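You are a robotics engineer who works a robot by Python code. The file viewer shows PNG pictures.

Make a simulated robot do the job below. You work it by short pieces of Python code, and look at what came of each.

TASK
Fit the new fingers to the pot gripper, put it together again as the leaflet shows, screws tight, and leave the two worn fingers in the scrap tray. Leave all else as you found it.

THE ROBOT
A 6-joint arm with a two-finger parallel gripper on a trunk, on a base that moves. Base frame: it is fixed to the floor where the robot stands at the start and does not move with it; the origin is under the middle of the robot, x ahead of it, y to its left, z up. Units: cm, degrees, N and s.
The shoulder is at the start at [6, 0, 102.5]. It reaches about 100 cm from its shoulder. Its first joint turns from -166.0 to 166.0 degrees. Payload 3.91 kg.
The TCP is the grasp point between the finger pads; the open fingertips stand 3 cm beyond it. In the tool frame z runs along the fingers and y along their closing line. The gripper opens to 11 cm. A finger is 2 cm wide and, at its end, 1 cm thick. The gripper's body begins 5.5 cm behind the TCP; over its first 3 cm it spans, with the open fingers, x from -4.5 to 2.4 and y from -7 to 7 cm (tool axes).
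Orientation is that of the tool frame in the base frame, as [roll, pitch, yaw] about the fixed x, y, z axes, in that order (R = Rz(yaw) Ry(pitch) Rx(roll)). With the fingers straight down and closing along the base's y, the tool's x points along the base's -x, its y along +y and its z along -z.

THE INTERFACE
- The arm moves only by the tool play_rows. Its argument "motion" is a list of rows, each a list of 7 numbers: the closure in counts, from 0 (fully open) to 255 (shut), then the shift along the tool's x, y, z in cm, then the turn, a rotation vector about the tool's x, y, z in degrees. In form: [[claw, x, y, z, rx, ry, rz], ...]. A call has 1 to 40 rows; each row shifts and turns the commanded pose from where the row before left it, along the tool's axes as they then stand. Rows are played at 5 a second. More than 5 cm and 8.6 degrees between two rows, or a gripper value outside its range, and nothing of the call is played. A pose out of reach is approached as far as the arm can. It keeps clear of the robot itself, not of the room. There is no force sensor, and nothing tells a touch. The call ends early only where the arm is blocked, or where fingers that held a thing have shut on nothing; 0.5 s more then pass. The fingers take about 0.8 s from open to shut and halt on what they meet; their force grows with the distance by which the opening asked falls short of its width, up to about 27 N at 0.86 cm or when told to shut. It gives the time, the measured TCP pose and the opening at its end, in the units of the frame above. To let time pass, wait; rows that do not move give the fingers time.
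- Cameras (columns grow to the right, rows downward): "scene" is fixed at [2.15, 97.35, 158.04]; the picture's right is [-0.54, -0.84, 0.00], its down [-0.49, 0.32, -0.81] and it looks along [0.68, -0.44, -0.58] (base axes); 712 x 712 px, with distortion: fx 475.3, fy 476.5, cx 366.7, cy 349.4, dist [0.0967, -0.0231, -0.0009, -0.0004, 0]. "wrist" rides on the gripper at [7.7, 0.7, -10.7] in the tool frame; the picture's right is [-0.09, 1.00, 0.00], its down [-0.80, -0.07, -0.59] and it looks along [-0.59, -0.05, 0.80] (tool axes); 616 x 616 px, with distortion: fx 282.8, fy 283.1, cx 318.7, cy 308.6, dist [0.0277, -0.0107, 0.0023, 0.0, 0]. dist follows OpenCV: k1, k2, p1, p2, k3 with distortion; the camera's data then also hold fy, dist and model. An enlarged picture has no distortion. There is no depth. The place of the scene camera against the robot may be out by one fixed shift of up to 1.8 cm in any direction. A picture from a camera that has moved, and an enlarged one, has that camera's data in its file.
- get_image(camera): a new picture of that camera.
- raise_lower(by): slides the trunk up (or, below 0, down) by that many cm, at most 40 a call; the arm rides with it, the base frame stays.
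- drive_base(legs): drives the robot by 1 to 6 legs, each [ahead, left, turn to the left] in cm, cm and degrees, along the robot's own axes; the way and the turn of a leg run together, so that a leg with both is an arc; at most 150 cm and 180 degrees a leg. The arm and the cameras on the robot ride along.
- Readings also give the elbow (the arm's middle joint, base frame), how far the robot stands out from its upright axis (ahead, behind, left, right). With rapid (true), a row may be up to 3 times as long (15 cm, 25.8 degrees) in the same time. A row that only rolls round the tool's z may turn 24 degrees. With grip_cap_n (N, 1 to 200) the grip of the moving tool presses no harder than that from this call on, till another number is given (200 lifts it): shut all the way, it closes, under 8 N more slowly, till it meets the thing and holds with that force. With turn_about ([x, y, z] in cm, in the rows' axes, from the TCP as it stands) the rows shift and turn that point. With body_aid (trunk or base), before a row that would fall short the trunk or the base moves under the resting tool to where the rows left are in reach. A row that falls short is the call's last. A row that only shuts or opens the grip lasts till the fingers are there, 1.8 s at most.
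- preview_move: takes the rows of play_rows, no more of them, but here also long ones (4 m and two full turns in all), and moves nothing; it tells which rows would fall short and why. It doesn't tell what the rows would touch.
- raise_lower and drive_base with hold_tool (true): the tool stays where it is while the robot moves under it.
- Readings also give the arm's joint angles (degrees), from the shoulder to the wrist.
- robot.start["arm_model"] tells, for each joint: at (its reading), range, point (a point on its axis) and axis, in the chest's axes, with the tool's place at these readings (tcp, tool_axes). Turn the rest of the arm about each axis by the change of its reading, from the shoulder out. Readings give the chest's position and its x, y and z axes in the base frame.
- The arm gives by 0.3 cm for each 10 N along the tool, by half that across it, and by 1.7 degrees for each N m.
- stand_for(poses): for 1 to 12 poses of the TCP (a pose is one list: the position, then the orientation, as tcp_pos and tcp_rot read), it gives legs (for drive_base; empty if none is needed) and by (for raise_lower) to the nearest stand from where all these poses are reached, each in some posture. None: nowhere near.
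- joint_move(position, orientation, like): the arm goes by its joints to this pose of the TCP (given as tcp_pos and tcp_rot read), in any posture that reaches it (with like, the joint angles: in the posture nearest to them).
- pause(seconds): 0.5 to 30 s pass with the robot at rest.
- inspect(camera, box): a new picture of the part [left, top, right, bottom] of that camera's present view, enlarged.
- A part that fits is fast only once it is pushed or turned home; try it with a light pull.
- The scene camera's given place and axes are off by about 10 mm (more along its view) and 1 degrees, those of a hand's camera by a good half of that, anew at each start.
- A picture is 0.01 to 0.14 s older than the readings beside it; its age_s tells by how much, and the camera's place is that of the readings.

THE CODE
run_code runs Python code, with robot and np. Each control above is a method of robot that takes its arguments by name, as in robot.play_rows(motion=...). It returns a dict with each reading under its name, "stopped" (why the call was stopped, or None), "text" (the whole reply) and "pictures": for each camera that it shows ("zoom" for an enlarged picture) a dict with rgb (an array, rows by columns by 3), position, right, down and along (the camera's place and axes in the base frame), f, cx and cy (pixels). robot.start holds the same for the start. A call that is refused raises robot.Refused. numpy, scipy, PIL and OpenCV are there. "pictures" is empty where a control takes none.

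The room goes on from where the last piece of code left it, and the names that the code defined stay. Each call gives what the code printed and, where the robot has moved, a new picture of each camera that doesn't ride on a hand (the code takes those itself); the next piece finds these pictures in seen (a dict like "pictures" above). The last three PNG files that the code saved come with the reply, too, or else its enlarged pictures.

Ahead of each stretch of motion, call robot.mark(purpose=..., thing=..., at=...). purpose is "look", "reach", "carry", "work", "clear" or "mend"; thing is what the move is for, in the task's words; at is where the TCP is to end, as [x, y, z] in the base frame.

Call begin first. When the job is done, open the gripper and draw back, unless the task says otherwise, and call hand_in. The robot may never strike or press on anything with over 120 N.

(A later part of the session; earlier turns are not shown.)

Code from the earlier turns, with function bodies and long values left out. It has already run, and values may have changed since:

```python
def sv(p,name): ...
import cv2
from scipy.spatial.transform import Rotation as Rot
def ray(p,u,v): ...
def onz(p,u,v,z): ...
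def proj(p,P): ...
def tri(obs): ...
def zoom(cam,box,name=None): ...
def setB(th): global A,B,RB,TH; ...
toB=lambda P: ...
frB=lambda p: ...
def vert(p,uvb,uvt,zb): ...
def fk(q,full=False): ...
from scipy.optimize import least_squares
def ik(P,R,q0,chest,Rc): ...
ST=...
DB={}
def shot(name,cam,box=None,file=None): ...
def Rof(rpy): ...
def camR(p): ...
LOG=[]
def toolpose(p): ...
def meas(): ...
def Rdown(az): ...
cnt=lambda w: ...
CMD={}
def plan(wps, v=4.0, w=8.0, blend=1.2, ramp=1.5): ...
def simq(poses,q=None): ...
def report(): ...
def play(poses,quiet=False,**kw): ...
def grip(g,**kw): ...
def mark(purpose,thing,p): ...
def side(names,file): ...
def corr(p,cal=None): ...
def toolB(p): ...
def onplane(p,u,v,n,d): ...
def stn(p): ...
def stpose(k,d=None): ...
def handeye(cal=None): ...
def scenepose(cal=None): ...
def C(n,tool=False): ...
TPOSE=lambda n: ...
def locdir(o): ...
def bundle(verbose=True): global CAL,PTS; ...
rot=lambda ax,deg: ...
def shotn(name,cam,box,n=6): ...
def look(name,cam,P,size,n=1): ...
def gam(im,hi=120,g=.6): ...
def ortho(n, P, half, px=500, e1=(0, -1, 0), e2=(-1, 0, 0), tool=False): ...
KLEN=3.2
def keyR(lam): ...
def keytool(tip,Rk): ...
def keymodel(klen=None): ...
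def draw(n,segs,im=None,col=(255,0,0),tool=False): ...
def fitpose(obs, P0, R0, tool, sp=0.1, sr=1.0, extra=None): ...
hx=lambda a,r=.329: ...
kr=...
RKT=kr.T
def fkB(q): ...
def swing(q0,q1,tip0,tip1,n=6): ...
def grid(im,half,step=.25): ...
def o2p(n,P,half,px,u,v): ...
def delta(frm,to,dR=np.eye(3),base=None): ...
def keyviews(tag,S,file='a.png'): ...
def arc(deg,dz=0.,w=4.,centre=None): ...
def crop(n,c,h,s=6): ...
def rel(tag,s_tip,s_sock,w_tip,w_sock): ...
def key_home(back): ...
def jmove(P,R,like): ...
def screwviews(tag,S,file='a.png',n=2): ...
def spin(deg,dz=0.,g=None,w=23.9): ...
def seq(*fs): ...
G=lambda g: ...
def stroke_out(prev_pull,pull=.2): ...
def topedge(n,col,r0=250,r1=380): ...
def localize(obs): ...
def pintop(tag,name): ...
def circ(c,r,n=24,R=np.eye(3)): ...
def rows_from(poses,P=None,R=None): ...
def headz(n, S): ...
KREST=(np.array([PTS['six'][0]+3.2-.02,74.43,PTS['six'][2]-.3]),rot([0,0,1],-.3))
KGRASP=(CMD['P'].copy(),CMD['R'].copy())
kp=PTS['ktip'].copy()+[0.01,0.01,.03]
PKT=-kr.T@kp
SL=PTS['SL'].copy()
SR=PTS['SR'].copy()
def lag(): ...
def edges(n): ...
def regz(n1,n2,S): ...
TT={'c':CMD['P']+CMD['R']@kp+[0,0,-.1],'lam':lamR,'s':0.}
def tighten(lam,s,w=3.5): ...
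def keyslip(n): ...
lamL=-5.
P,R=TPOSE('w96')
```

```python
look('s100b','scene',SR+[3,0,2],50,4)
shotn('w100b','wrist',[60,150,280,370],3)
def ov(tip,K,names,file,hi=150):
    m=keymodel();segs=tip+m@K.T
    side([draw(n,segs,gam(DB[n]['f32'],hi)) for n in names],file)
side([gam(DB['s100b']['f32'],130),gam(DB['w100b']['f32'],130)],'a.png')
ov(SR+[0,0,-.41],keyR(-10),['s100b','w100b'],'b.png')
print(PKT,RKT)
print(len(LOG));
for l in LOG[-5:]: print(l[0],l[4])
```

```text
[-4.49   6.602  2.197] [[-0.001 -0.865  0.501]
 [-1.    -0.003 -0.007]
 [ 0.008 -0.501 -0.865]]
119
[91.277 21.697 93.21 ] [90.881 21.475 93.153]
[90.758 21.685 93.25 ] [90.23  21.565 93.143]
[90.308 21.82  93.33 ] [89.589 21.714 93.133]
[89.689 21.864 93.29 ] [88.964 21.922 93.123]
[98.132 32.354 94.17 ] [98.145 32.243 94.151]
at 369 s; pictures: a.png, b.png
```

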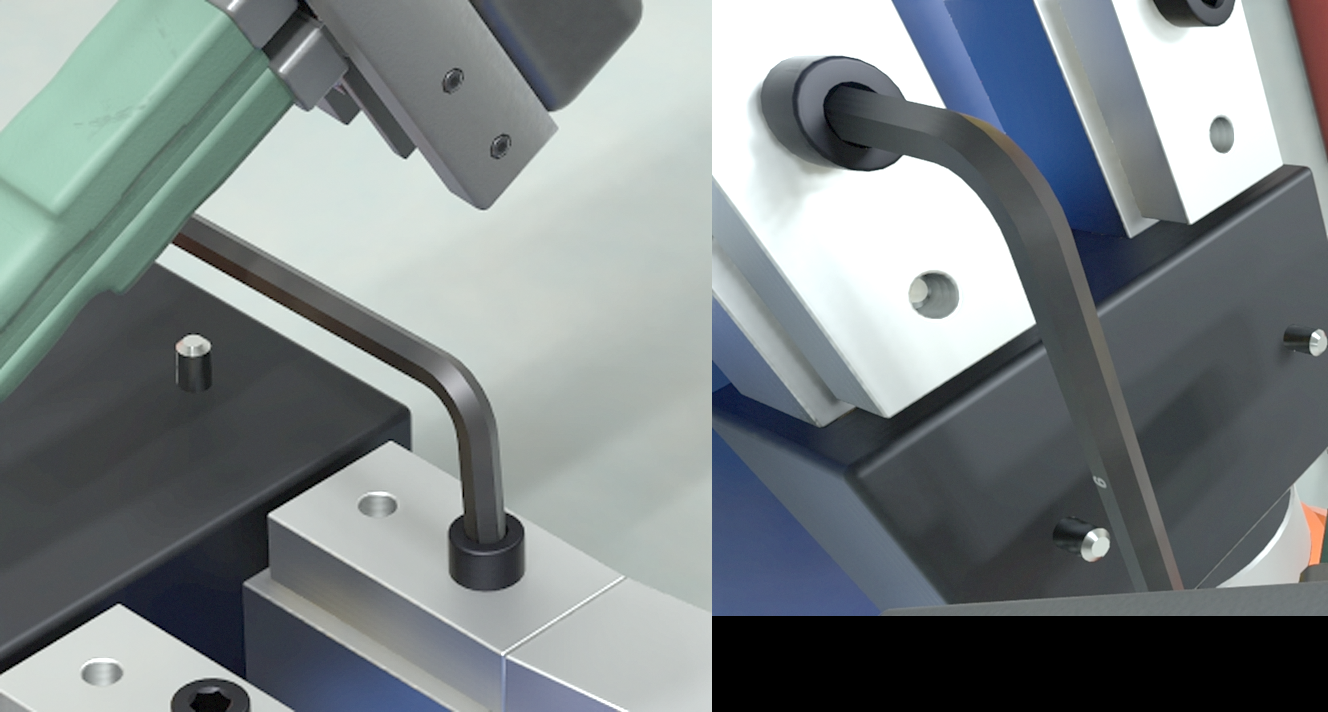

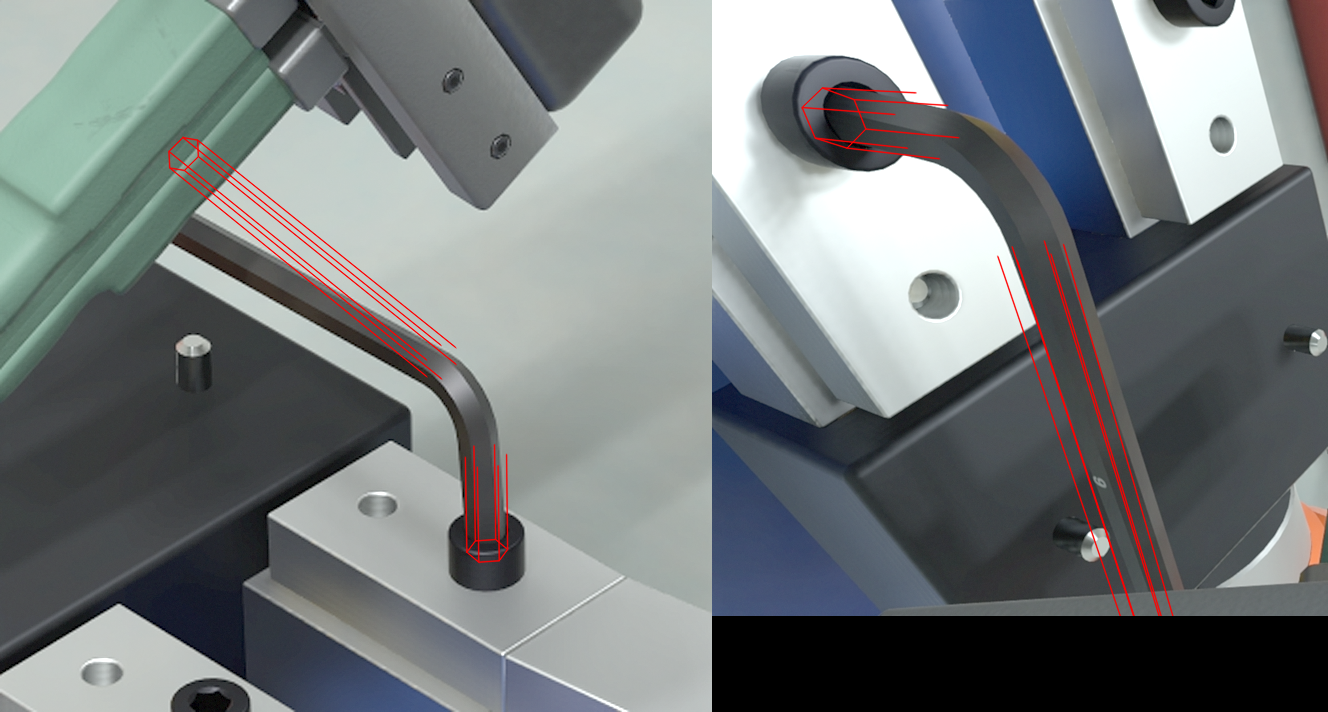

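```python
def sil(n,tip,K,part):
    m=keymodel();segs=tip+m@K.T
    ls=segs[3::4] if part=='L' else segs[2::4]
    uv=proj(C(n),ls.reshape(-1,3)).reshape(-1,2,2);d=uv[:,1].mean(0)-uv[:,0].mean(0);d/=np.linalg.norm(d);nn=np.array([-d[1],d[0]])
    o=(uv.mean(1)@nn);return uv[o.argmin()],uv[o.argmax()]
def dline(l,p):
    d=l[1]-l[0];d/=np.linalg.norm(d);return (np.array(p)-l[0])@np.array([-d[1],d[0]])
from scipy.ndimage import map_coordinates as mc
def edge(n,p,dirv,h=8):
    g=DB[n]['f32'].mean(2);dirv=np.array(dirv,float)/np.linalg.norm(dirv);s=np.linspace(-h,h,8*h+1)
    t=np.array([-dirv[1],dirv[0]]);pr=0
    for k in range(-3,4):
        q=np.array(p)+k*t+np.outer(s,dirv);pr=pr+mc(g,[q[:,1],q[:,0]],order=1)
    d=np.abs(np.gradient(pr));w=d**6;return np.array(p)+dirv*(w*s).sum()/w.sum()
obsK=[('s100b','L',edge('s100b',(215,226),(1,-1.8))),('s100b','L',edge('s100b',(410,337),(1,-1.8))),
('s100b','L',edge('s100b',(195,257),(1,-1.8))),('s100b','L',edge('s100b',(400,372),(1,-1.8))),
('s100b','S',edge('s100b',(500,470),(1,0))),('s100b','S',edge('s100b',(458,470),(1,0))),('s100b','S',edge('s100b',(503,500),(1,0))),('s100b','S',edge('s100b',(461,505),(1,0))),
('w100b','L',edge('w100b',(311,280),(3,-1))),('w100b','L',edge('w100b',(405,560),(3,-1))),('w100b','L',edge('w100b',(373,270),(3,-1))),('w100b','L',edge('w100b',(447,510),(3,-1))),
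('w100b','S',edge('w100b',(215,103),(.2,-1))),('w100b','S',edge('w100b',(205,158),(.2,-1)))]
for o in obsK: print(o)
def kpose(x): 
    K=Rot.from_rotvec(np.radians([x[4],x[5],0])).as_matrix()@keyR(x[3]);return SR+[0,0,-.41]+x[:3],K
def res(x):
    tip,K=kpose(x);out=[]
    for n,pt,p in obsK:
        a,b=sil(n,tip,K,pt);da,db=dline(a,p),dline(b,p);out.append(da if abs(da)<abs(db) else db)
    return np.r_[out,x[:3]/.1]
best=None
for l in(-15,-10,-5,0):
  for ty in (3,6,9):
    s=least_squares(res,[0,0,0,l,0,ty])
    if best is None or s.cost<best.cost: best=s
print(best.x,best.fun.round(1));tipK,KK=kpose(best.x);print(tipK,KK)
ov(tipK,KK,['s100b','w100b'],'b.png')
```

```text
('s100b', 'L', array([216.1 , 224.02]))
('s100b', 'L', array([412.446, 332.596]))
('s100b', 'L', array([195.164, 256.704]))
('s100b', 'L', array([400.277, 371.502]))
('s100b', 'S', array([501.121, 470.   ]))
('s100b', 'S', array([459.562, 470.   ]))
('s100b', 'S', array([503.184, 500.   ]))
('s100b', 'S', array([462.419, 505.   ]))
('w100b', 'L', array([308.183, 280.939]))
('w100b', 'L', array([410.916, 558.028]))
('w100b', 'L', array([371.439, 270.52 ]))
('w100b', 'L', array([446.772, 510.076]))
('w100b', 'S', array([214.76 , 104.202]))
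('w100b', 'S', array([204.937, 158.313]))
[-0.052  0.043  0.074 -4.787  0.157  5.168] [ 0.  -0.1  0.1 -0.   0.5 -0.  -0.1 -0.3 -0.  -0.2  0.1  0.1  0.  -0.1 -0.5  0.4  0.7]
[91.669 28.625 88.838] [[-0.09   0.992 -0.083]
 [ 0.003 -0.083 -0.997]
 [-0.996 -0.09   0.005]]
at 369 s; pictures: b.png
```

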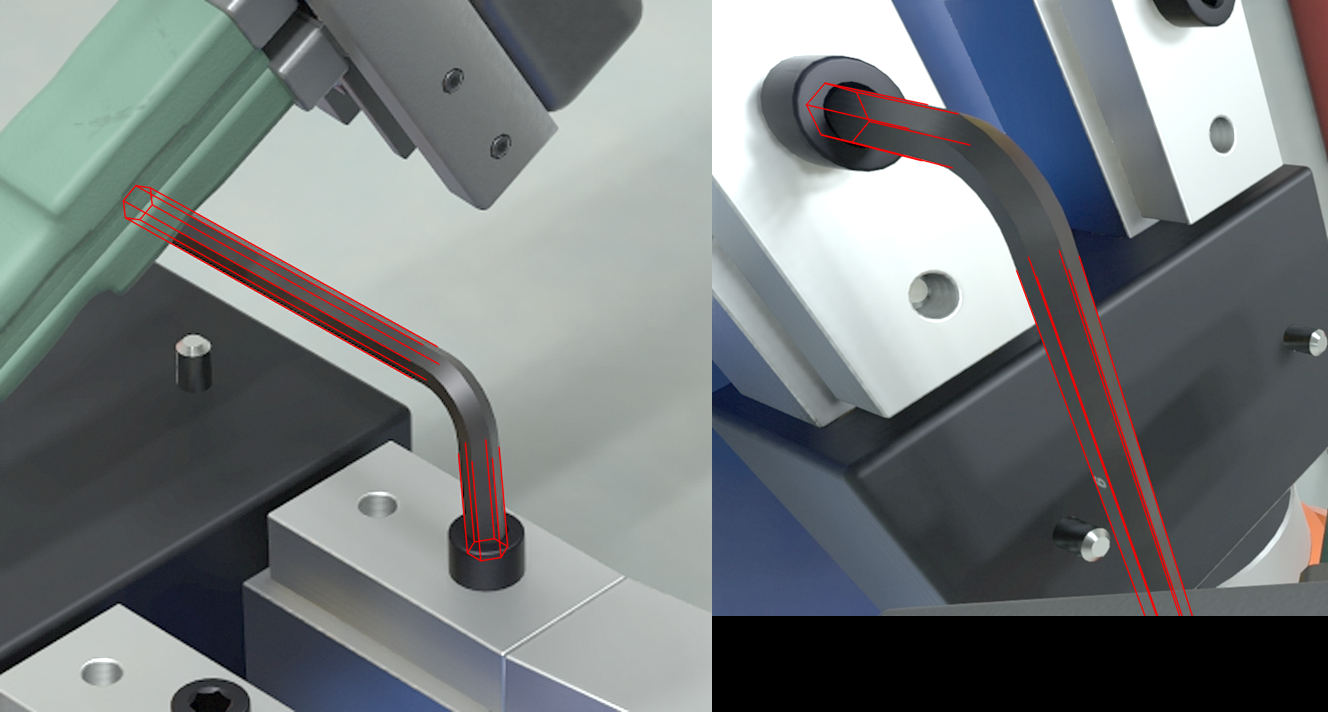

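```python
for n,p in DB.items():
    if p['cam']!='scene' or p['f']<2500: continue
    try:
        c=C(n);out=[]
        for S in (SL,SR):
            u,v=proj(c,S)[0]
            if 60<u<650 and 60<v<630:
                if 'f32' not in p: p['f32']=p['rgb'].astype(np.float32)
                out.append(headz(n,S).round(3))
            else: out.append(None)
        if any(o is not None for o in out):
            R=RB.T@Rof(p['rot']);K=R@kr
            print(n,int(p['f']),toB(p['tcp']).round(1),'lam %.0f'%np.degrees(np.arctan2(K[1,1],K[0,1])),out)
    except Exception as e: print(n,e)
look('s100r','scene',np.array([81,79,81]),110,2);side([gam(DB['s100r']['f32'],230)],'a.png')
```

```text
Z1 'rot'
s2 2835 [100.4  32.2  98.9] lam 90 [None, array([-0.009,  0.074])]
s3 2829 [99.1 31.8 93. ] lam 90 [array([-0.088,  0.077]), array([0.125, 0.076])]
s4 2829 [99.3 31.8 97.6] lam 90 [array([0.005, 0.03 ]), array([0.014, 0.018])]
s4a 4841 [99.3 31.8 97.6] lam 90 [array([-0.004,  0.009]), array([ 0.   , -0.001])]
sL 7668 [104.3  71.4  85.1] lam 89 [array([0.012, 0.011]), None]
sR 7668 [104.3  71.4  85.1] lam 89 [None, array([-0.124,  0.004])]
s11 6788 [93.1 28.3 94.6] lam -60 [array([0.004, 0.006]), array([ 0.   , -0.002])]
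s12 7668 [93.2 28.1 93.8] lam -60 [array([0.008, 0.011]), None]
s13 7668 [93.  28.1 93.2] lam -60 [array([0.011, 0.011]), None]
s14 7668 [95.5 29.1 93.2] lam -40 [array([0.014, 0.011]), None]
s15 7668 [98.8 36.2 93.2] lam 30 [array([0.04, 0.03]), None]
s16 7668 [93.3 21.6 93.8] lam -60 [None, array([0.074, 0.004])]
s16L 7668 [93.3 21.6 93.8] lam -60 [array([0.041, 0.03 ]), None]
s17 7668 [92.9 21.6 93.7] lam -60 [None, array([0.039, 0.004])]
s18 7668 [93.1 21.6 93.1] lam -60 [None, array([0.027, 0.004])]
s19 7668 [98.6 29.9 93.2] lam 30 [None, array([0.034, 0.02 ])]
s20 6777 [79.2 81.  83.7] lam 90 [array([0.081, 0.11 ]), array([-0.052, -0.038])]
s23 7668 [91.7 35.1 91.4] lam -148 [array([-0.166, -0.027]), None]
s24 7668 [91.8 35.  91.7] lam -178 [array([0.154, 0.127]), None]
s25 7668 [91.7 35.  91.7] lam -178 [array([-0.146,  0.165]), None]
s26 7668 [91.7 34.9 91.7] lam -178 [array([-0.154,  0.171]), None]
s27 7668 [91.7 35.  92. ] lam -178 [array([-0.028,  0.162]), None]
s28 7668 [91.7 35.  91.9] lam -178 [array([0.083, 0.175]), None]
s29 7668 [91.7 35.  92.1] lam -178 [array([0.035, 0.15 ]), None]
s30 7668 [91.7 35.1 92.5] lam -178 [array([0.078, 0.159]), None]
s34 7668 [91.8 28.6 91.5] lam -157 [None, array([0.067, 0.035])]
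s35 7668 [91.8 28.5 92.2] lam 178 [None, array([-0.007,  0.12 ])]
s36 7668 [91.7 28.5 92.1] lam 178 [None, array([0.074, 0.129])]
s37 7668 [91.7 28.7 92.7] lam 145 [None, array([0.07 , 0.129])]
s40 4841 [90.9 35.  90.4] lam -0 [array([0.132, 0.165]), array([0.122, 0.136])]
s41 4841 [91.  35.  90.4] lam -1 [array([0.119, 0.151]), array([0.122, 0.136])]
s42 3766 [90.9 35.  93.8] lam -1 [array([0.034, 0.089]), array([0.122, 0.145])]
s46 4836 [90.9 28.7 90.4] lam -1 [array([0.145, 0.076]), array([0.116, 0.143])]
s49 6777 [107.5  11.5  85.2] lam -5 [array([0.15 , 0.033]), array([-0.157,  0.001])]
s51 5644 [90.9 34.9 91.6] lam -1 [array([ 0.14 , -0.083]), array([0.061, 0.042])]
s52 5644 [90.8 35.  90.3] lam -0 [array([0.101, 0.16 ]), array([-0.036,  0.03 ])]
s53b 5644 [111.3  -3.7  85.2] lam 5 [array([0.114, 0.159]), array([-0.135,  0.089])]
s55 5644 [90.8 28.7 91.7] lam 179 [array([0.108, 0.159]), array([ 0.18, -0.11])]
s56 5644 [91.  28.5 90.4] lam 180 [array([0.114, 0.16 ]), array([0.125, 0.181])]
s57 5644 [91.  28.6 90.1] lam 180 [array([0.112, 0.16 ]), array([0.095, 0.139])]
s59 7668 [91.8 28.6 93.6] lam 176 [None, array([0.113, 0.145])]
s60 7668 [91.7 28.6 92.1] lam 176 [None, array([0.097, 0.102])]
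s61 7668 [91.7 28.6 92. ] lam -159 [None, array([-0.128, -0.169])]
s62 7668 [91.7 28.6 91.9] lam 178 [None, array([0.117, 0.134])]
s63 7668 [91.7 28.6 91.3] lam 178 [None, array([0.162, 0.027])]
s64 7668 [91.8 28.6 91.5] lam -159 [None, array([0.157, 0.046])]
s65 5644 [91.8 28.6 95.3] lam -159 [array([0.11 , 0.159]), array([0.047, 0.037])]
s65a 7668 [91.8 28.6 95.3] lam -159 [None, array([0.051, 0.038])]
s67 5644 [90.8 28.6 90.4] lam -1 [array([0.105, 0.158]), array([0.043, 0.035])]
s68 5644 [90.9 28.6 90.5] lam 0 [array([0.11 , 0.159]), array([0.045, 0.031])]
s69 7668 [91.5 28.6 91.6] lam 0 [None, array([0.051, 0.036])]
code90:9: RuntimeWarning: invalid value encountered in scalar divide
  d=np.clip(sgn*np.gradient(prof),0,None)**3;out.append((d*zs).sum()/d.sum())
s70 7668 [91.7 28.4 91.5] lam -150 [None, array([  nan, 0.024])]
s71 7668 [91.8 28.7 91.7] lam -34 [None, array([0.002, 0.001])]
s74 7668 [91.8 34.9 94. ] lam -175 [array([0.088, 0.17 ]), None]
s75 7668 [91.8 34.8 92.1] lam -175 [array([0.098, 0.153]), None]
s76 7668 [91.7 34.9 91.9] lam -174 [array([0.097, 0.172]), None]
s77 7668 [91.8 34.9 91.8] lam -17 [array([0.052, 0.035]), None]
s82 7668 [96.5 29.8 94.3] lam -28 [array([0.012, 0.01 ]), None]
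s83 7668 [96.5 30.  93.8] lam -28 [array([0.012, 0.01 ]), None]
s84 7668 [96.5 30.  93.2] lam -28 [array([0.012, 0.01 ]), None]
s85 7668 [95.8 29.4 93.2] lam -36 [array([0.013, 0.01 ]), None]
s86 7668 [94.3 28.5 93.3] lam -51 [array([0.013, 0.008]), None]
s87 7668 [93.4 28.2 93.2] lam -59 [array([0.014, 0.008]), None]
s87h 7668 [93.4 28.2 93.2] lam -59 [array([0.014, 0.008]), None]
s88 7668 [92.  28.1 93.2] lam -71 [array([0.012, 0.008]), None]
s89 7668 [91.7 28.  93.2] lam -75 [array([0.012, 0.008]), None]
s90 7668 [97.1 24.4 94. ] lam -19 [None, array([-0.005,  0.003])]
s90L 7668 [97.1 24.4 94. ] lam -19 [array([0.013, 0.008]), None]
s91 7668 [97.3 24.3 93.8] lam -19 [None, array([0.002, 0.003])]
s92 7668 [97.3 24.4 93.4] lam -19 [None, array([0.001, 0.002])]
s93 7668 [93.1 21.8 93.4] lam -60 [None, array([ 0., -0.])]
s94 7668 [91.3 21.7 93.2] lam -75 [None, array([-0., -0.])]
s95 7668 [89.7 21.9 93.3] lam -90 [None, array([-0.001,  0.   ])]
s96 7668 [98.1 32.4 94.2] lam -5 [array([0.011, 0.008]), None]
s96R 7668 [98.1 32.4 94.2] lam -5 [None, array([0.001, 0.003])]
s100 2609 [98.1 32.4 94.2] lam -5 [array([0.02 , 0.026]), array([0.011, 0.021])]
s100b 6788 [98.1 32.4 94.2] lam -5 [None, array([ 0.   , -0.002])]
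at 369 s; pictures: a.png
```

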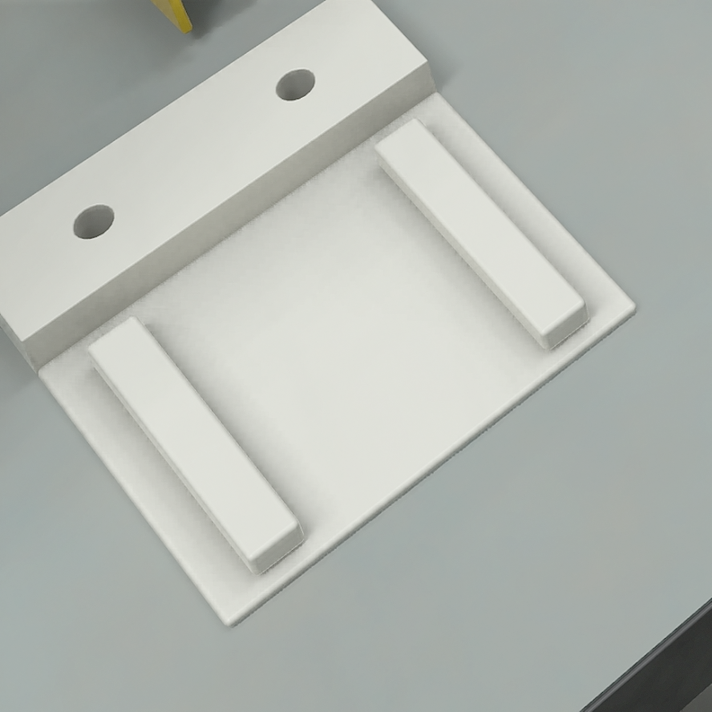

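```python
import linecache
ks=sorted([k for k in linecache.cache if k.startswith('code')],key=lambda k:int(k[4:]) if k[4:].isdigit() else -1)
kp_old=kp.copy()
def setkp(k):
    global kp,PKT,RKT
    kp=np.array(k,float);PKT=-kr.T@kp;RKT=kr.T
setkp([6.582,-2.764,3.80])
Pg2,Rg2=keytool(tipK,KK);Pg2=Pg2+Rg2@[0,.12,0]
def fingerpts(w):
    out=[]
    for sg in(-1,1):
        for x in np.linspace(-1,1,5):
            for z in np.linspace(0,3,13):
                for y in np.linspace(0,1+(3-z)*.1,6): out.append([x,sg*(w/2+y),z])
    return np.array(out)
def clear(ps):
    A=tipK-3.2*KK[:,0];o=[]
    for p,r,g in ps:
        X=p+fingerpts(11*(1-g/255))@r.T;d=X-A;t=np.clip(d@KK[:,1],0,9.06);dk=np.linalg.norm(d-np.outer(t,KK[:,1]),axis=1).min()-.31
        e=X-np.array([99.126,28.345,89.39]);dp=np.hypot(np.clip(np.hypot(e[:,0],e[:,1])-.3,0,None),np.clip(e[:,2],0,None)).min()
        o.append([*p,g,dk,dp])
    return np.array(o)
print(cnt(1.5),11*(1-cnt(1.5)/255))
z=Rg2[:,2]
ps=plan([(np.array([98.15,28.5,95.1]),None,cnt(.9)),(Pg2-2.6*z+[0,.3,.7],Rg2,cnt(1.5)),(Pg2-2.0*z,Rg2,None,.9),(Pg2-1.2*z,Rg2,None,.6)],v=2.2,blend=.7)
print(clear(ps+[(Pg2-.6*z,Rg2,cnt(1.5)),(Pg2,Rg2,cnt(1.5))]).round(2));print(simq(ps)[1])
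```

```text
220.22727272727272 1.5
[[ 98.15  31.59  94.31 251.39   2.88   4.32]
 [ 98.15  29.77  94.77 241.21   1.7    3.74]
 [ 98.21  27.71  94.97 231.52   0.86   2.88]
 [ 98.33  25.66  94.77 224.57   0.45   2.49]
 [ 98.41  24.53  94.29 220.23   1.18   2.59]
 [ 98.43  24.68  93.65 220.23   0.86   2.08]
 [ 98.44  25.08  93.32 220.23   0.5    1.56]
 [ 98.44  25.24  93.23 220.23   0.39   1.38]
 [ 98.45  25.76  92.93 220.23   0.3    0.79]
 [ 98.47  26.28  92.63 220.23   0.31   0.21]]
2.4311093376445725e-10
at 369 s; pictures: none, as the robot has not moved
```

```python
mark('mend','hex key',Pg2)
ps=plan([(np.array([98.15,28.5,95.2]),None,cnt(.9)),(Pg2-2.6*z+[0,.3,.9],Rg2,cnt(1.4)),(Pg2-2.0*z,Rg2,None,.9),(Pg2-1.2*z,Rg2,None,.6)],v=2.2,blend=.7)
ps=[(p,r,cnt(1.4) if i>0 else 255) for i,(p,r,g) in enumerate(ps)]
print(clear(ps)[:,4].round(2))
play(ps)
look('s101','scene',SR+[4.5,0,2.5],56,3);shotn('w101','wrist',[230,90,450,310],2);shotn('w101c','wrist',[255,215,385,345],2)
side([gam(DB[n]['f32'],170) for n in('s101','w101')],'a.png')
ov(tipK,KK,['s101','w101c'],'b.png',170)
```

```text
[2.93 1.34 0.72 0.68 1.28 0.86 0.47 0.35]
t 370.5 P [98.461 25.285 93.118] dev [ 0.019  0.047 -0.114] rot dev [ 0.153 -0.1   -0.076] w 1.4 q [18.7, 51.9, 0.0, 73.5, 56.1, 85.3, -32.7] stopped None
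at 371 s; pictures: scene, a.png, b.png
```

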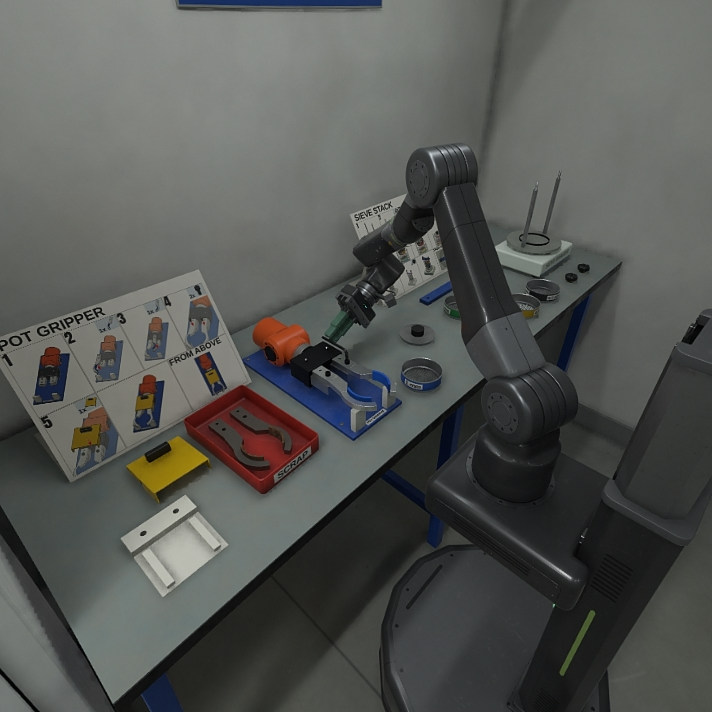

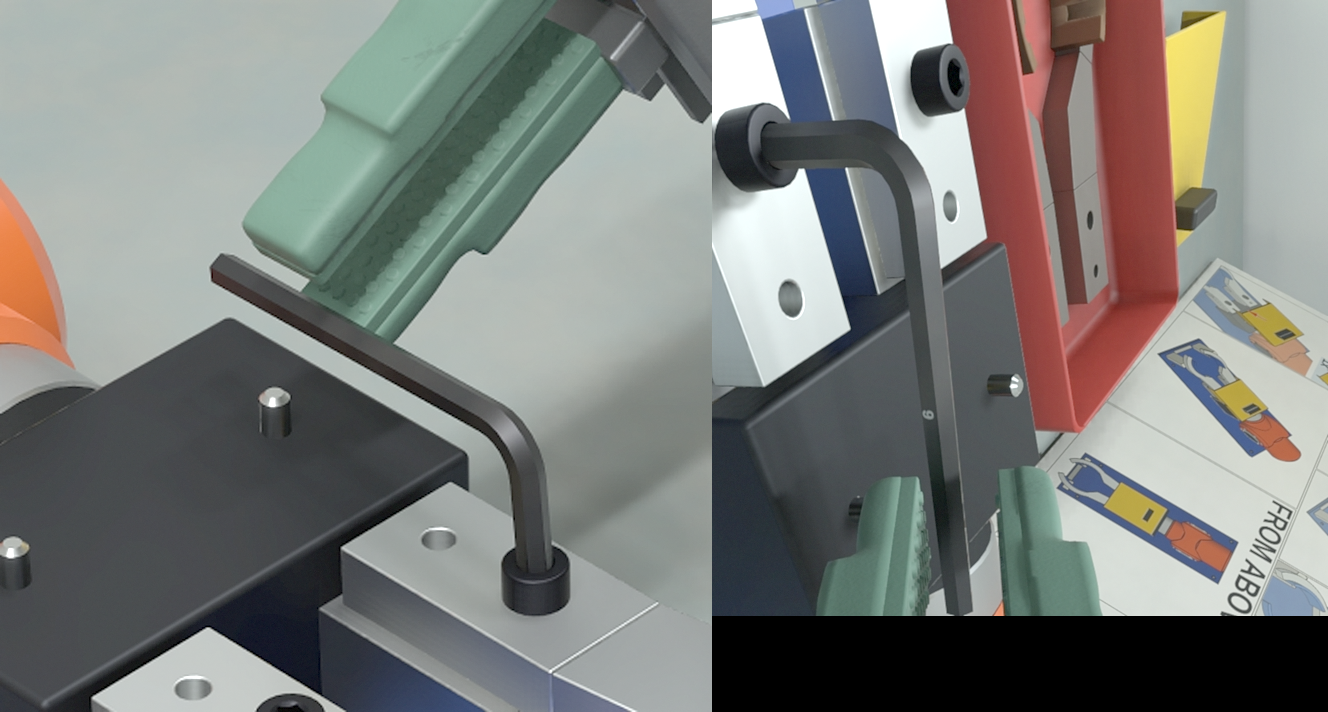

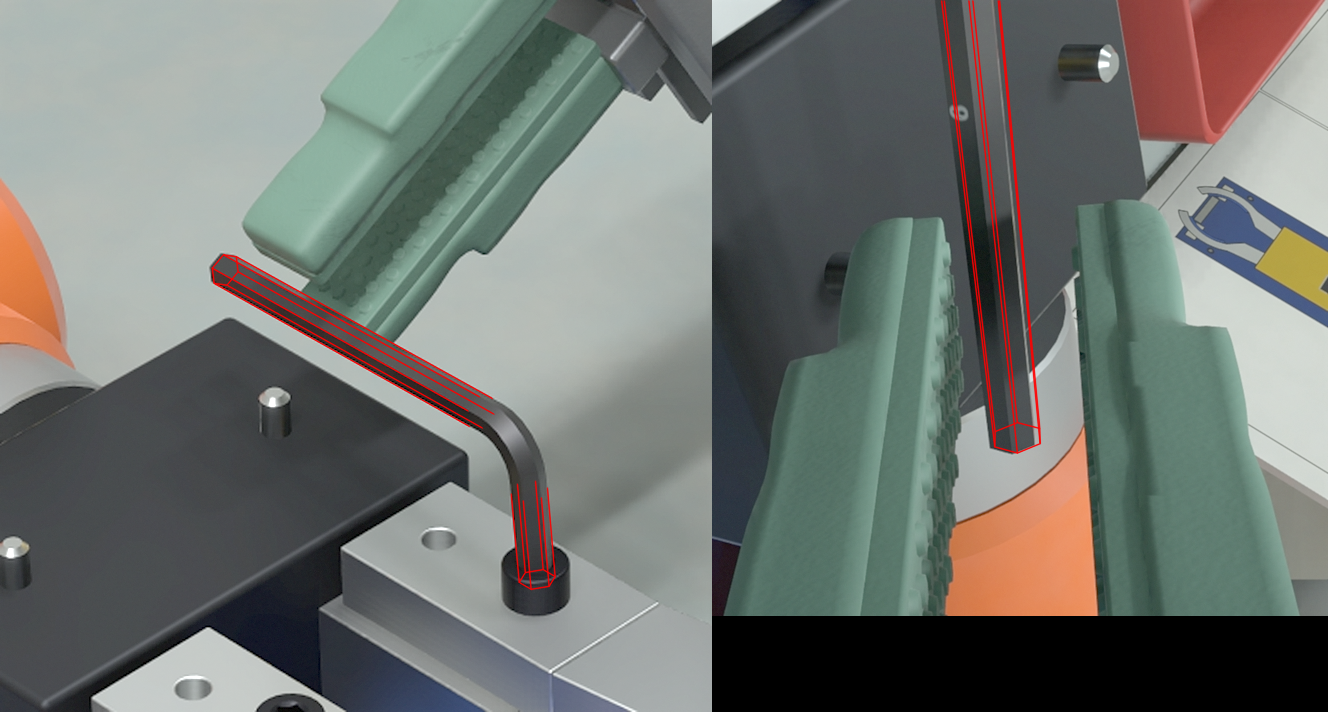

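```python
play(seq(lambda:plan([(Pg2,Rg2,None,.5)]),G(255)))
look('s102','scene',SR+[4.5,0,2.5],56,3);shotn('w102','wrist',[200,90,420,310],3);shotn('w102c','wrist',[265,215,375,325],2)
P,R=TPOSE('w102');print(P+R@kp-SR)
ov(P+R@kp,R@kr,['s102','w102'],'b.png',170)
side([gam(DB[n]['f32'],170) for n in('w102','w102c')],'a.png')
```

```text
t 372.5 P [98.533 26.277 92.491] dev [ 0.068  0.002 -0.138] rot dev [ 0.103 -0.102  0.077] w 0.54 q [17.7, 52.2, 0.0, 74.1, 56.7, 84.0, -33.2] stopped None
[ 0.019  0.062 -0.342]
at 372 s; pictures: scene, b.png, a.png
```

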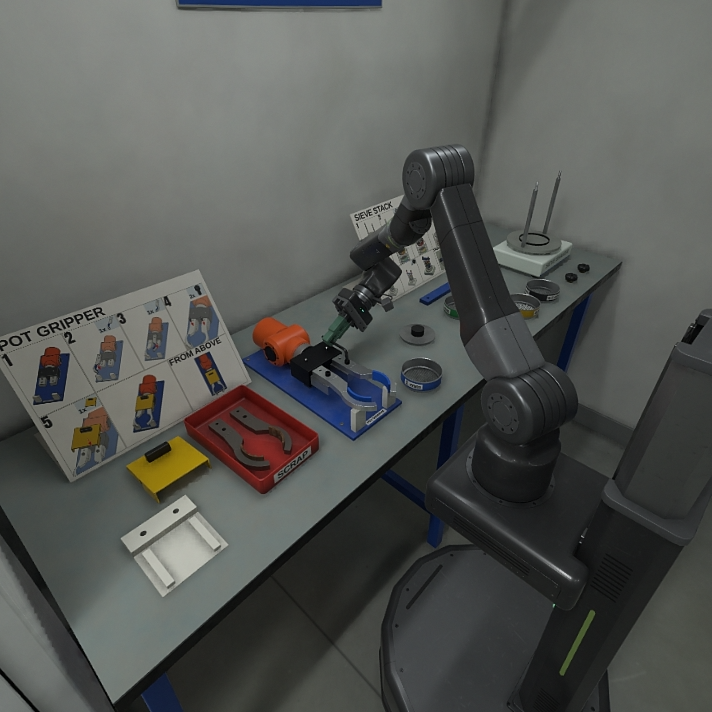

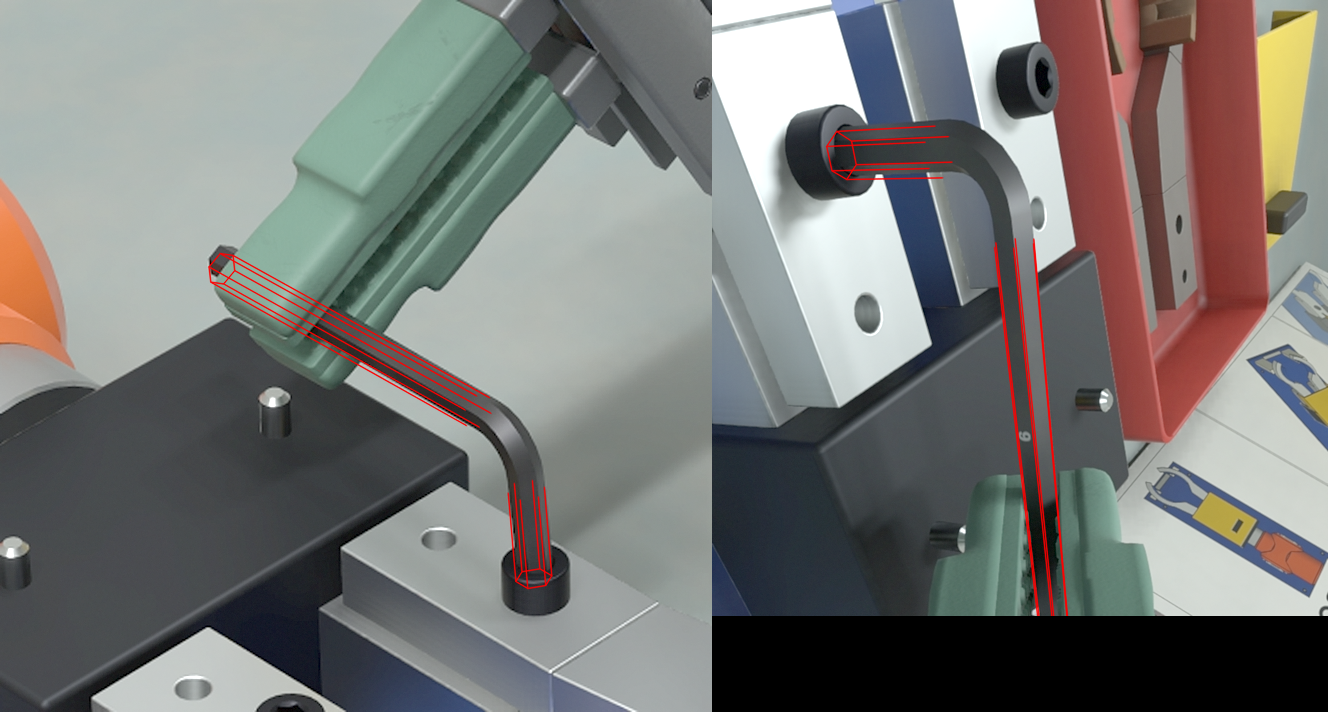

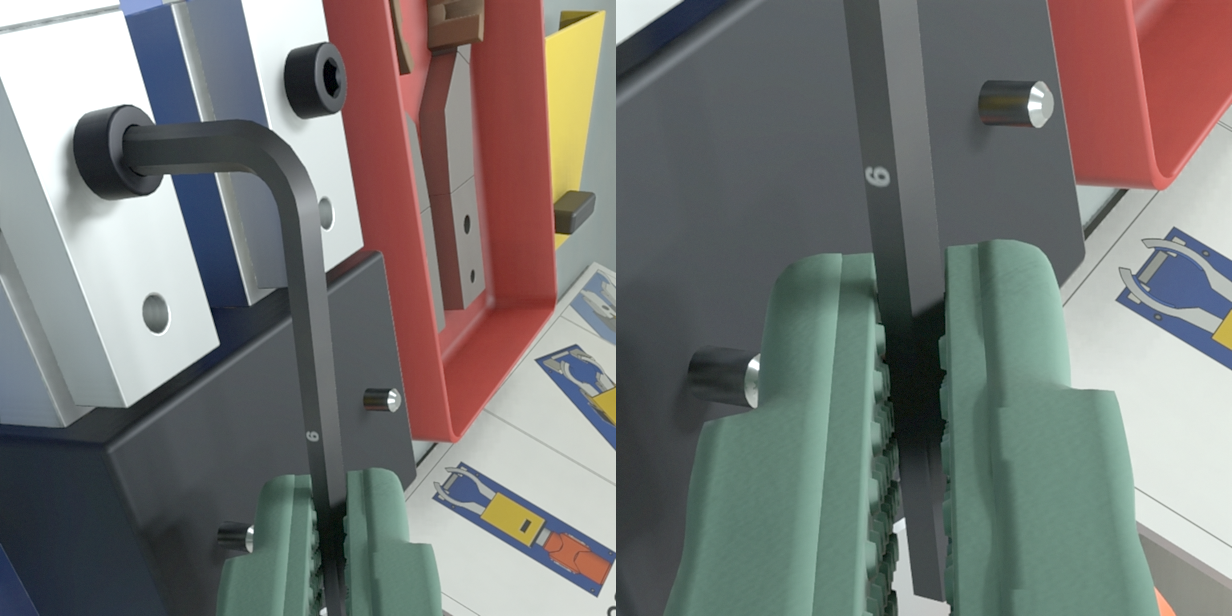

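```python
setkp([6.65,-2.77,3.79])
m=keymodel();im=draw('w102',kp+m@kr.T,gam(DB['w102']['f32'],170),tool=True);im2=draw('w102c',kp+m@kr.T,gam(DB['w102c']['f32'],170),tool=True);side([im,im2],'c.png')
def keyslip(n):
    shotn(n,'wrist',[265,215,375,325],1);g=DB[n]['f32'].mean(2);t=DB['w102c']['f32'].mean(2)[162:190,251:275]
    m=cv2.matchTemplate(g[110:240,230:300],t,cv2.TM_CCOEFF_NORMED);y,x=np.unravel_index(m.argmax(),m.shape)
    print('six',y+110-162,x+230-251,round(float(m.max()),2));return y+110-162
mark('mend','right screw',keytool(TT['c'],keyR(-78))[0])
TT.update(c=np.array([91.681,28.54,88.80]),lam=-9.,s=0.)
ps=plan([(*keytool(TT['c'],keyR(-9)),255,.3)],w=3,ramp=.8)
ps+=tighten(-19,0.);ps+=tighten(-60,.28)
print(len(ps),simq(ps)[1])
play(ps);lag();keyslip('w103c')
keyviews('103',SR)
```

```text
19 9.318235924044887e-11
t 376.5 P [93.516 21.882 93.087] dev [0.339 0.177 0.066] rot dev [-0.102 -0.456 -0.096] w 0.54 q [28.3, 38.1, 0.0, 107.0, 97.1, 48.2, -49.6] stopped None
lam cmd -60.0 grip lag (S,L,N) [-0.116  0.038 -0.377] rot [0.114 0.361 0.33 ] w 0.54
six 2 0 0.98
at 377 s; pictures: scene, c.png, a.png
```

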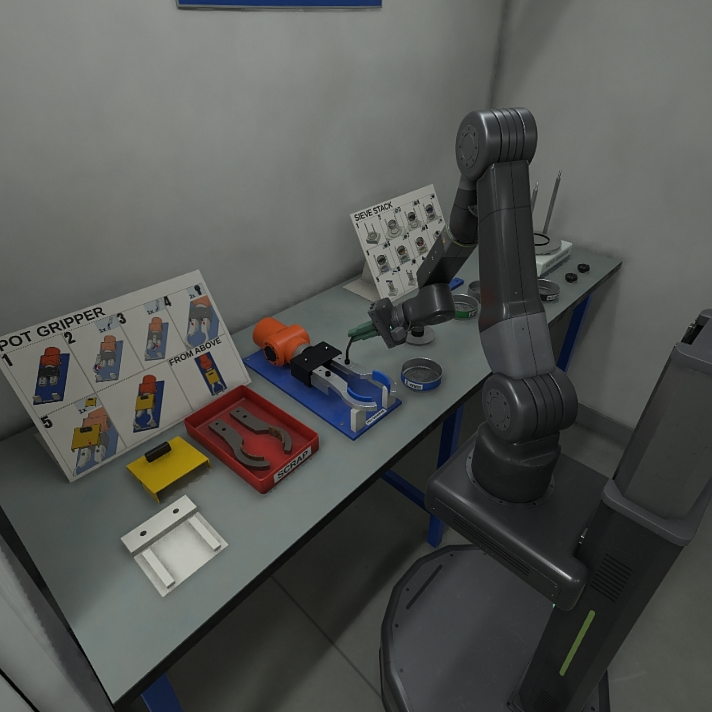

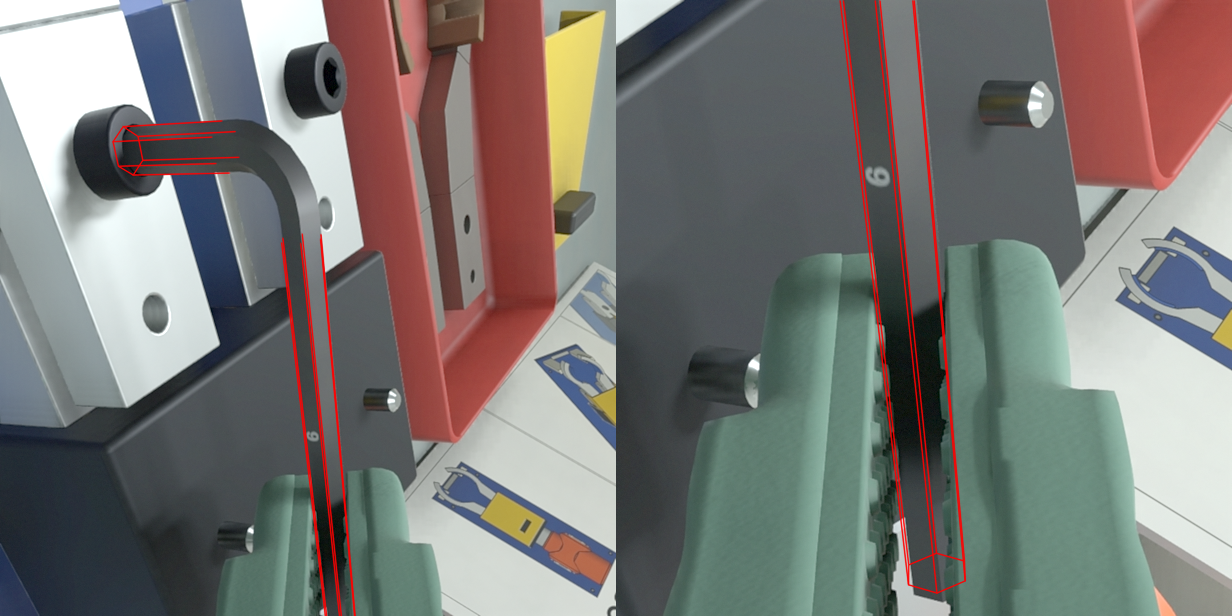

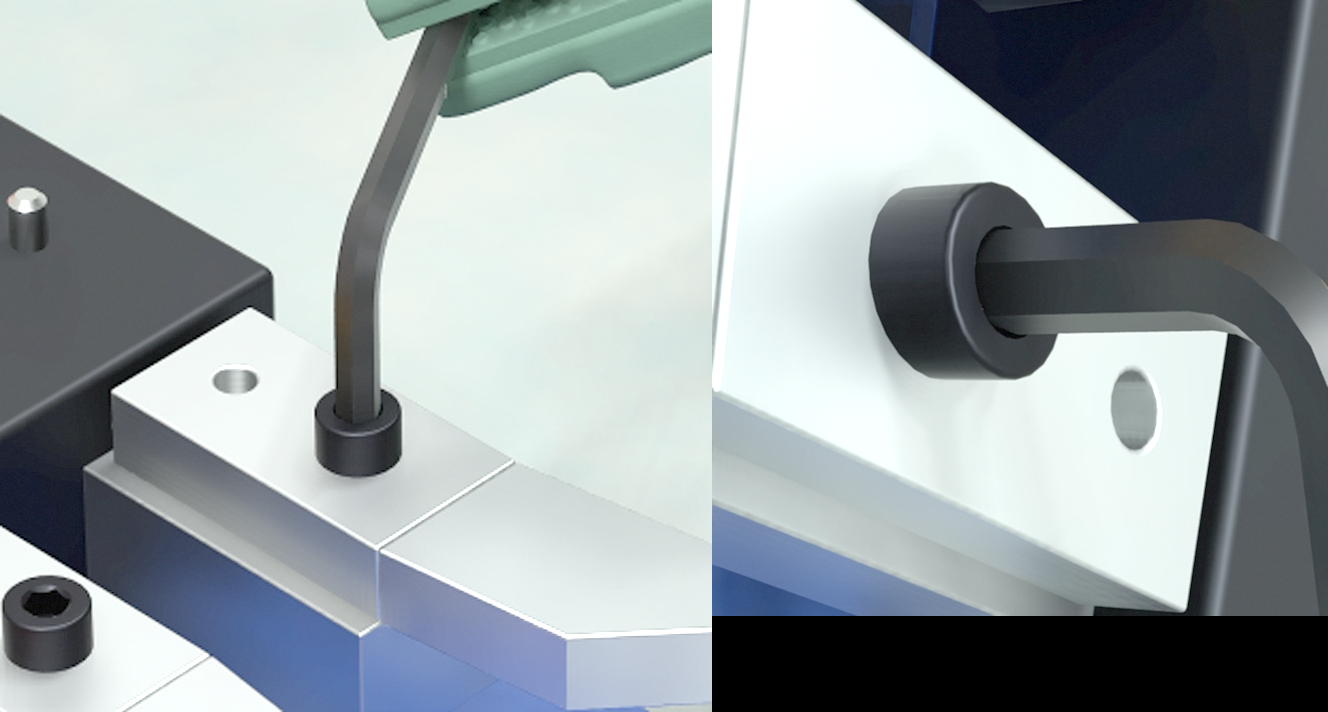

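```python
def headov(n,depth):
    an=np.linspace(0,2*np.pi,37);segs=[]
    for t in(depth,depth-.8):
        c=kp-t*kr[:,0];X=c+.65*(np.outer(np.cos(an),kr[:,1])+np.outer(np.sin(an),kr[:,2]));segs+=list(zip(X[:-1],X[1:]))
    return np.array(segs)
for dd in(0,.1,.2,.3,.42):
    uv=proj(C('w103',True),headov('w103',dd).reshape(-1,3));print(dd,uv.min(0),uv.max(0))
im=draw('w103',kp+keymodel()@kr.T,gam(DB['w103']['f32'],120),tool=True);im=draw('w103',headov('w103',.25),im,col=(0,255,0),tool=True)
side([im,gam(DB['w93']['f32'],120)],'a.png')
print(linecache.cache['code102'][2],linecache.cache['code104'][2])
```

```text
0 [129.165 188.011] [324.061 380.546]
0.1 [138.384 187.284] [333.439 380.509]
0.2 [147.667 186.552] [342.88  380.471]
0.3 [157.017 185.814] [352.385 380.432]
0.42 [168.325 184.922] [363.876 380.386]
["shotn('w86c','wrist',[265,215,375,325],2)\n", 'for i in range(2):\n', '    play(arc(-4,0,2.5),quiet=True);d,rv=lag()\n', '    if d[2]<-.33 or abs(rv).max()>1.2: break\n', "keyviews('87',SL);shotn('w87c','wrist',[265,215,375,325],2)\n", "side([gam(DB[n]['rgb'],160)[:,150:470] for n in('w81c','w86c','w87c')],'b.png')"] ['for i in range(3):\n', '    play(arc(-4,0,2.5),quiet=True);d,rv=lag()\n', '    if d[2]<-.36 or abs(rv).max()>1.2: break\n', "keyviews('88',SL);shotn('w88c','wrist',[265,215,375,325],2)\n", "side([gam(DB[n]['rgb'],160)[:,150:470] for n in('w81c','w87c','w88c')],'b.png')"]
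at 377 s; pictures: a.png
```

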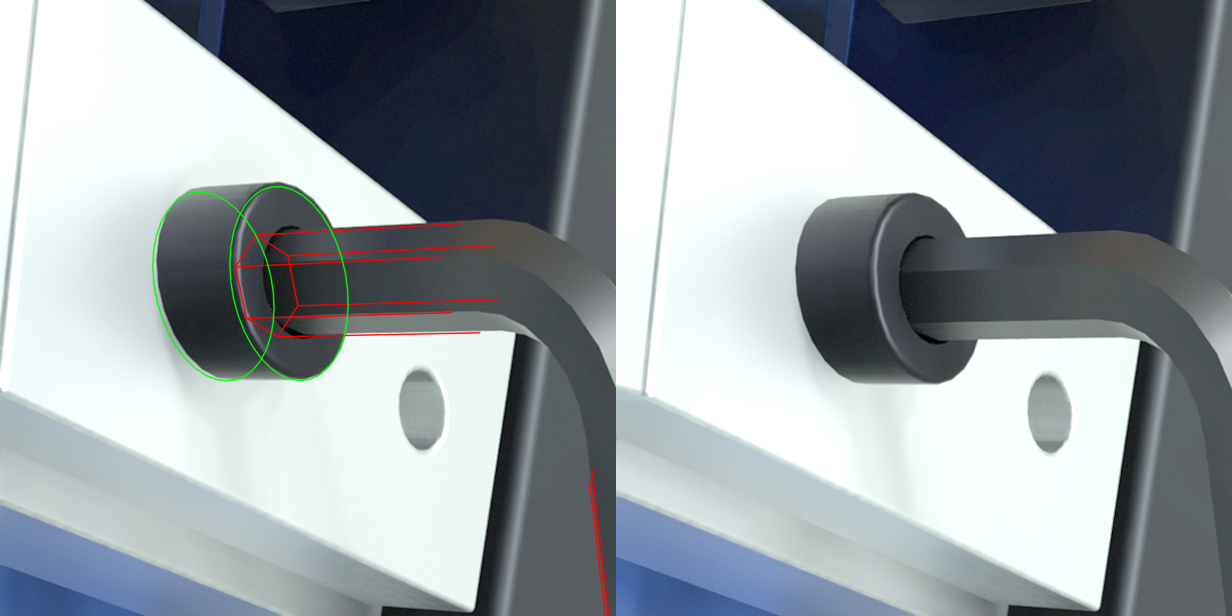

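```python
TT['c']=TT['c']-[0,0,.09]
play(tighten(-82,.45));lag();keyslip('w104c')
keyviews('104',SR)
side([gam(DB[n]['rgb'],160)[:,150:470] for n in('w102c','w103c','w104c')],'b.png')
```

```text
t 378.2 P [90.91  21.608 93.023] dev [ 0.57  -0.011  0.134] rot dev [-0.235 -0.609  0.112] w 0.54 q [28.8, 35.9, 0.0, 120.2, 129.8, 43.0, -69.4] stopped None
lam cmd -82.0 grip lag (S,L,N) [-0.171  0.066 -0.613] rot [-0.14   0.474  0.33 ] w 0.54
six 1 0 0.97
at 378 s; pictures: scene, a.png, b.png
```

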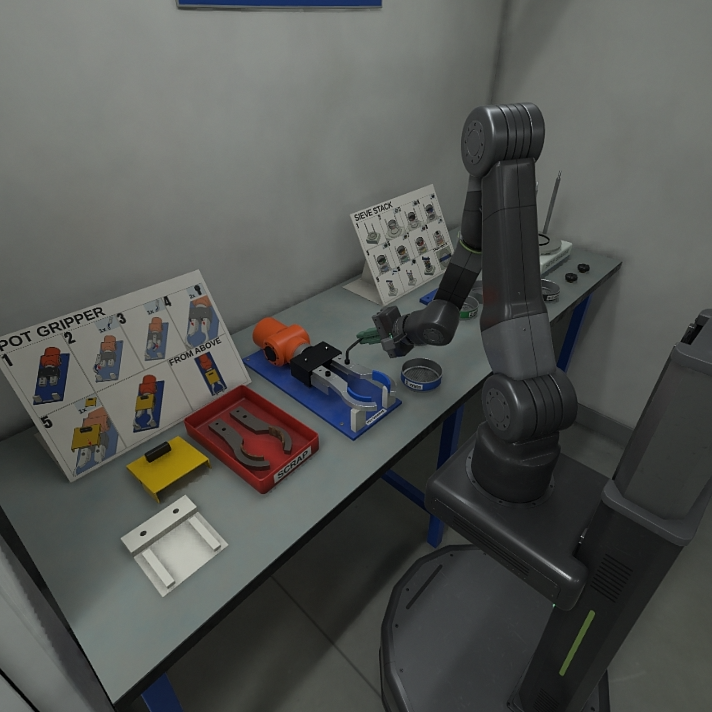

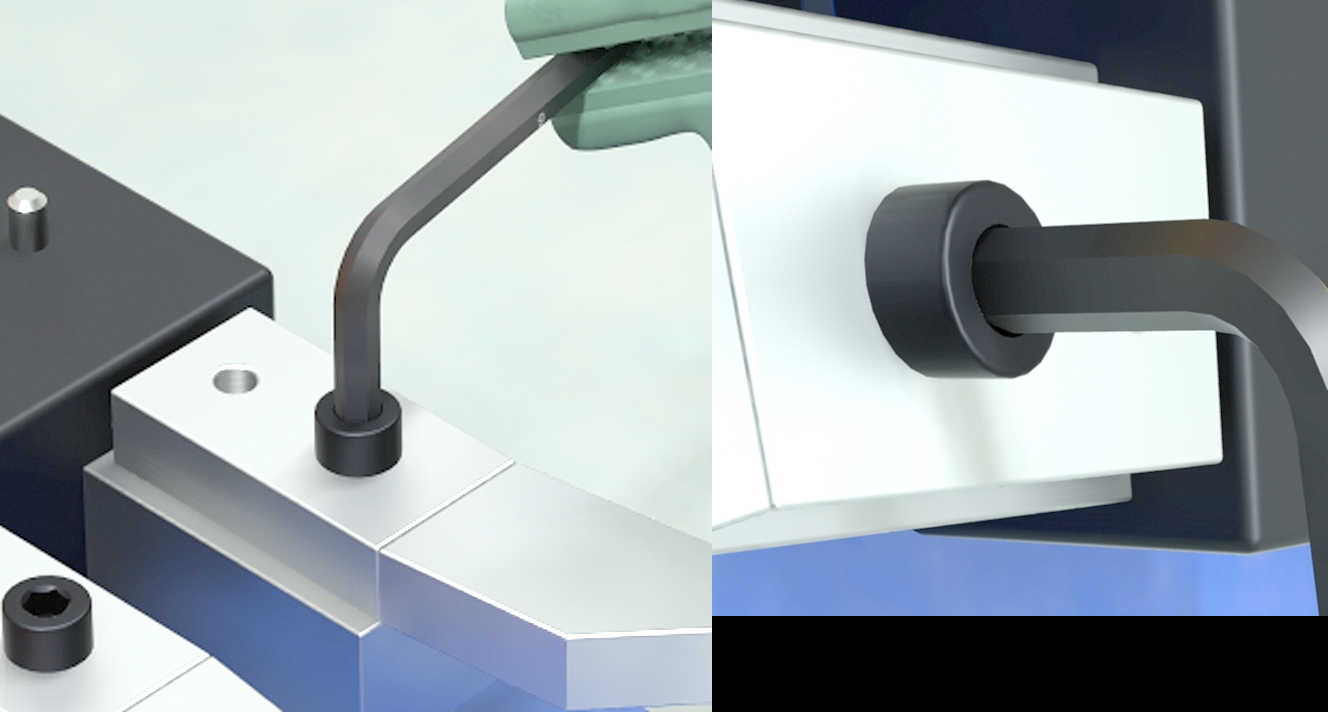

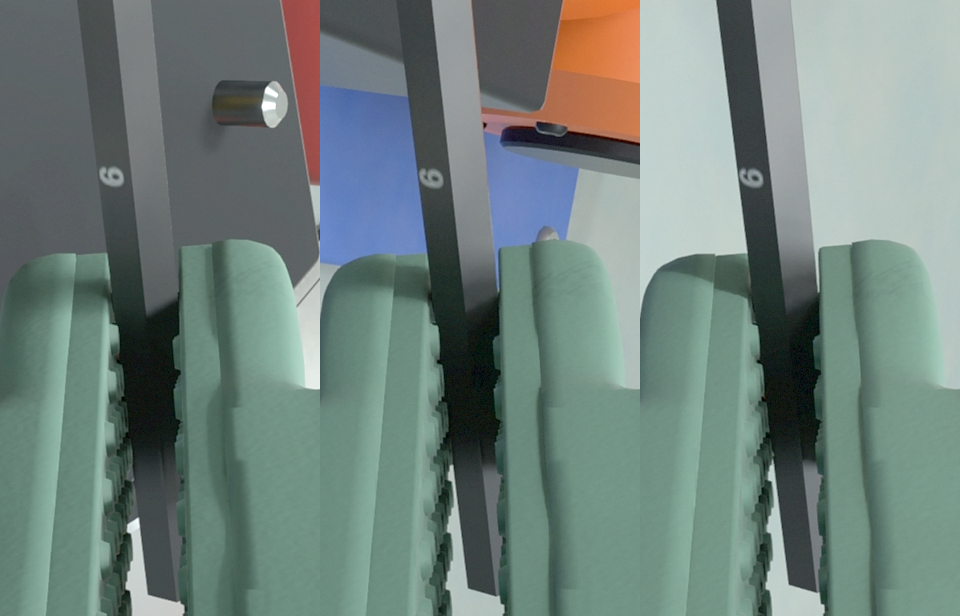

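```python
TT['c']=TT['c']+[0,0,.12]
play(tighten(-78,0.));d,rv=lag();keyslip('w105c')
keyviews('105',SR)
```

```text
t 379.0 P [91.196 21.679 93.197] dev [-0.07   0.043  0.076] rot dev [-0.092  0.123 -0.089] w 0.54 q [28.9, 35.6, 0.0, 117.7, 122.2, 42.1, -63.9] stopped None
lam cmd -78.0 grip lag (S,L,N) [-0.007  0.046  0.103] rot [ 0.111 -0.132  0.006] w 0.54
six -4 1 0.98
at 379 s; pictures: scene, a.png
```

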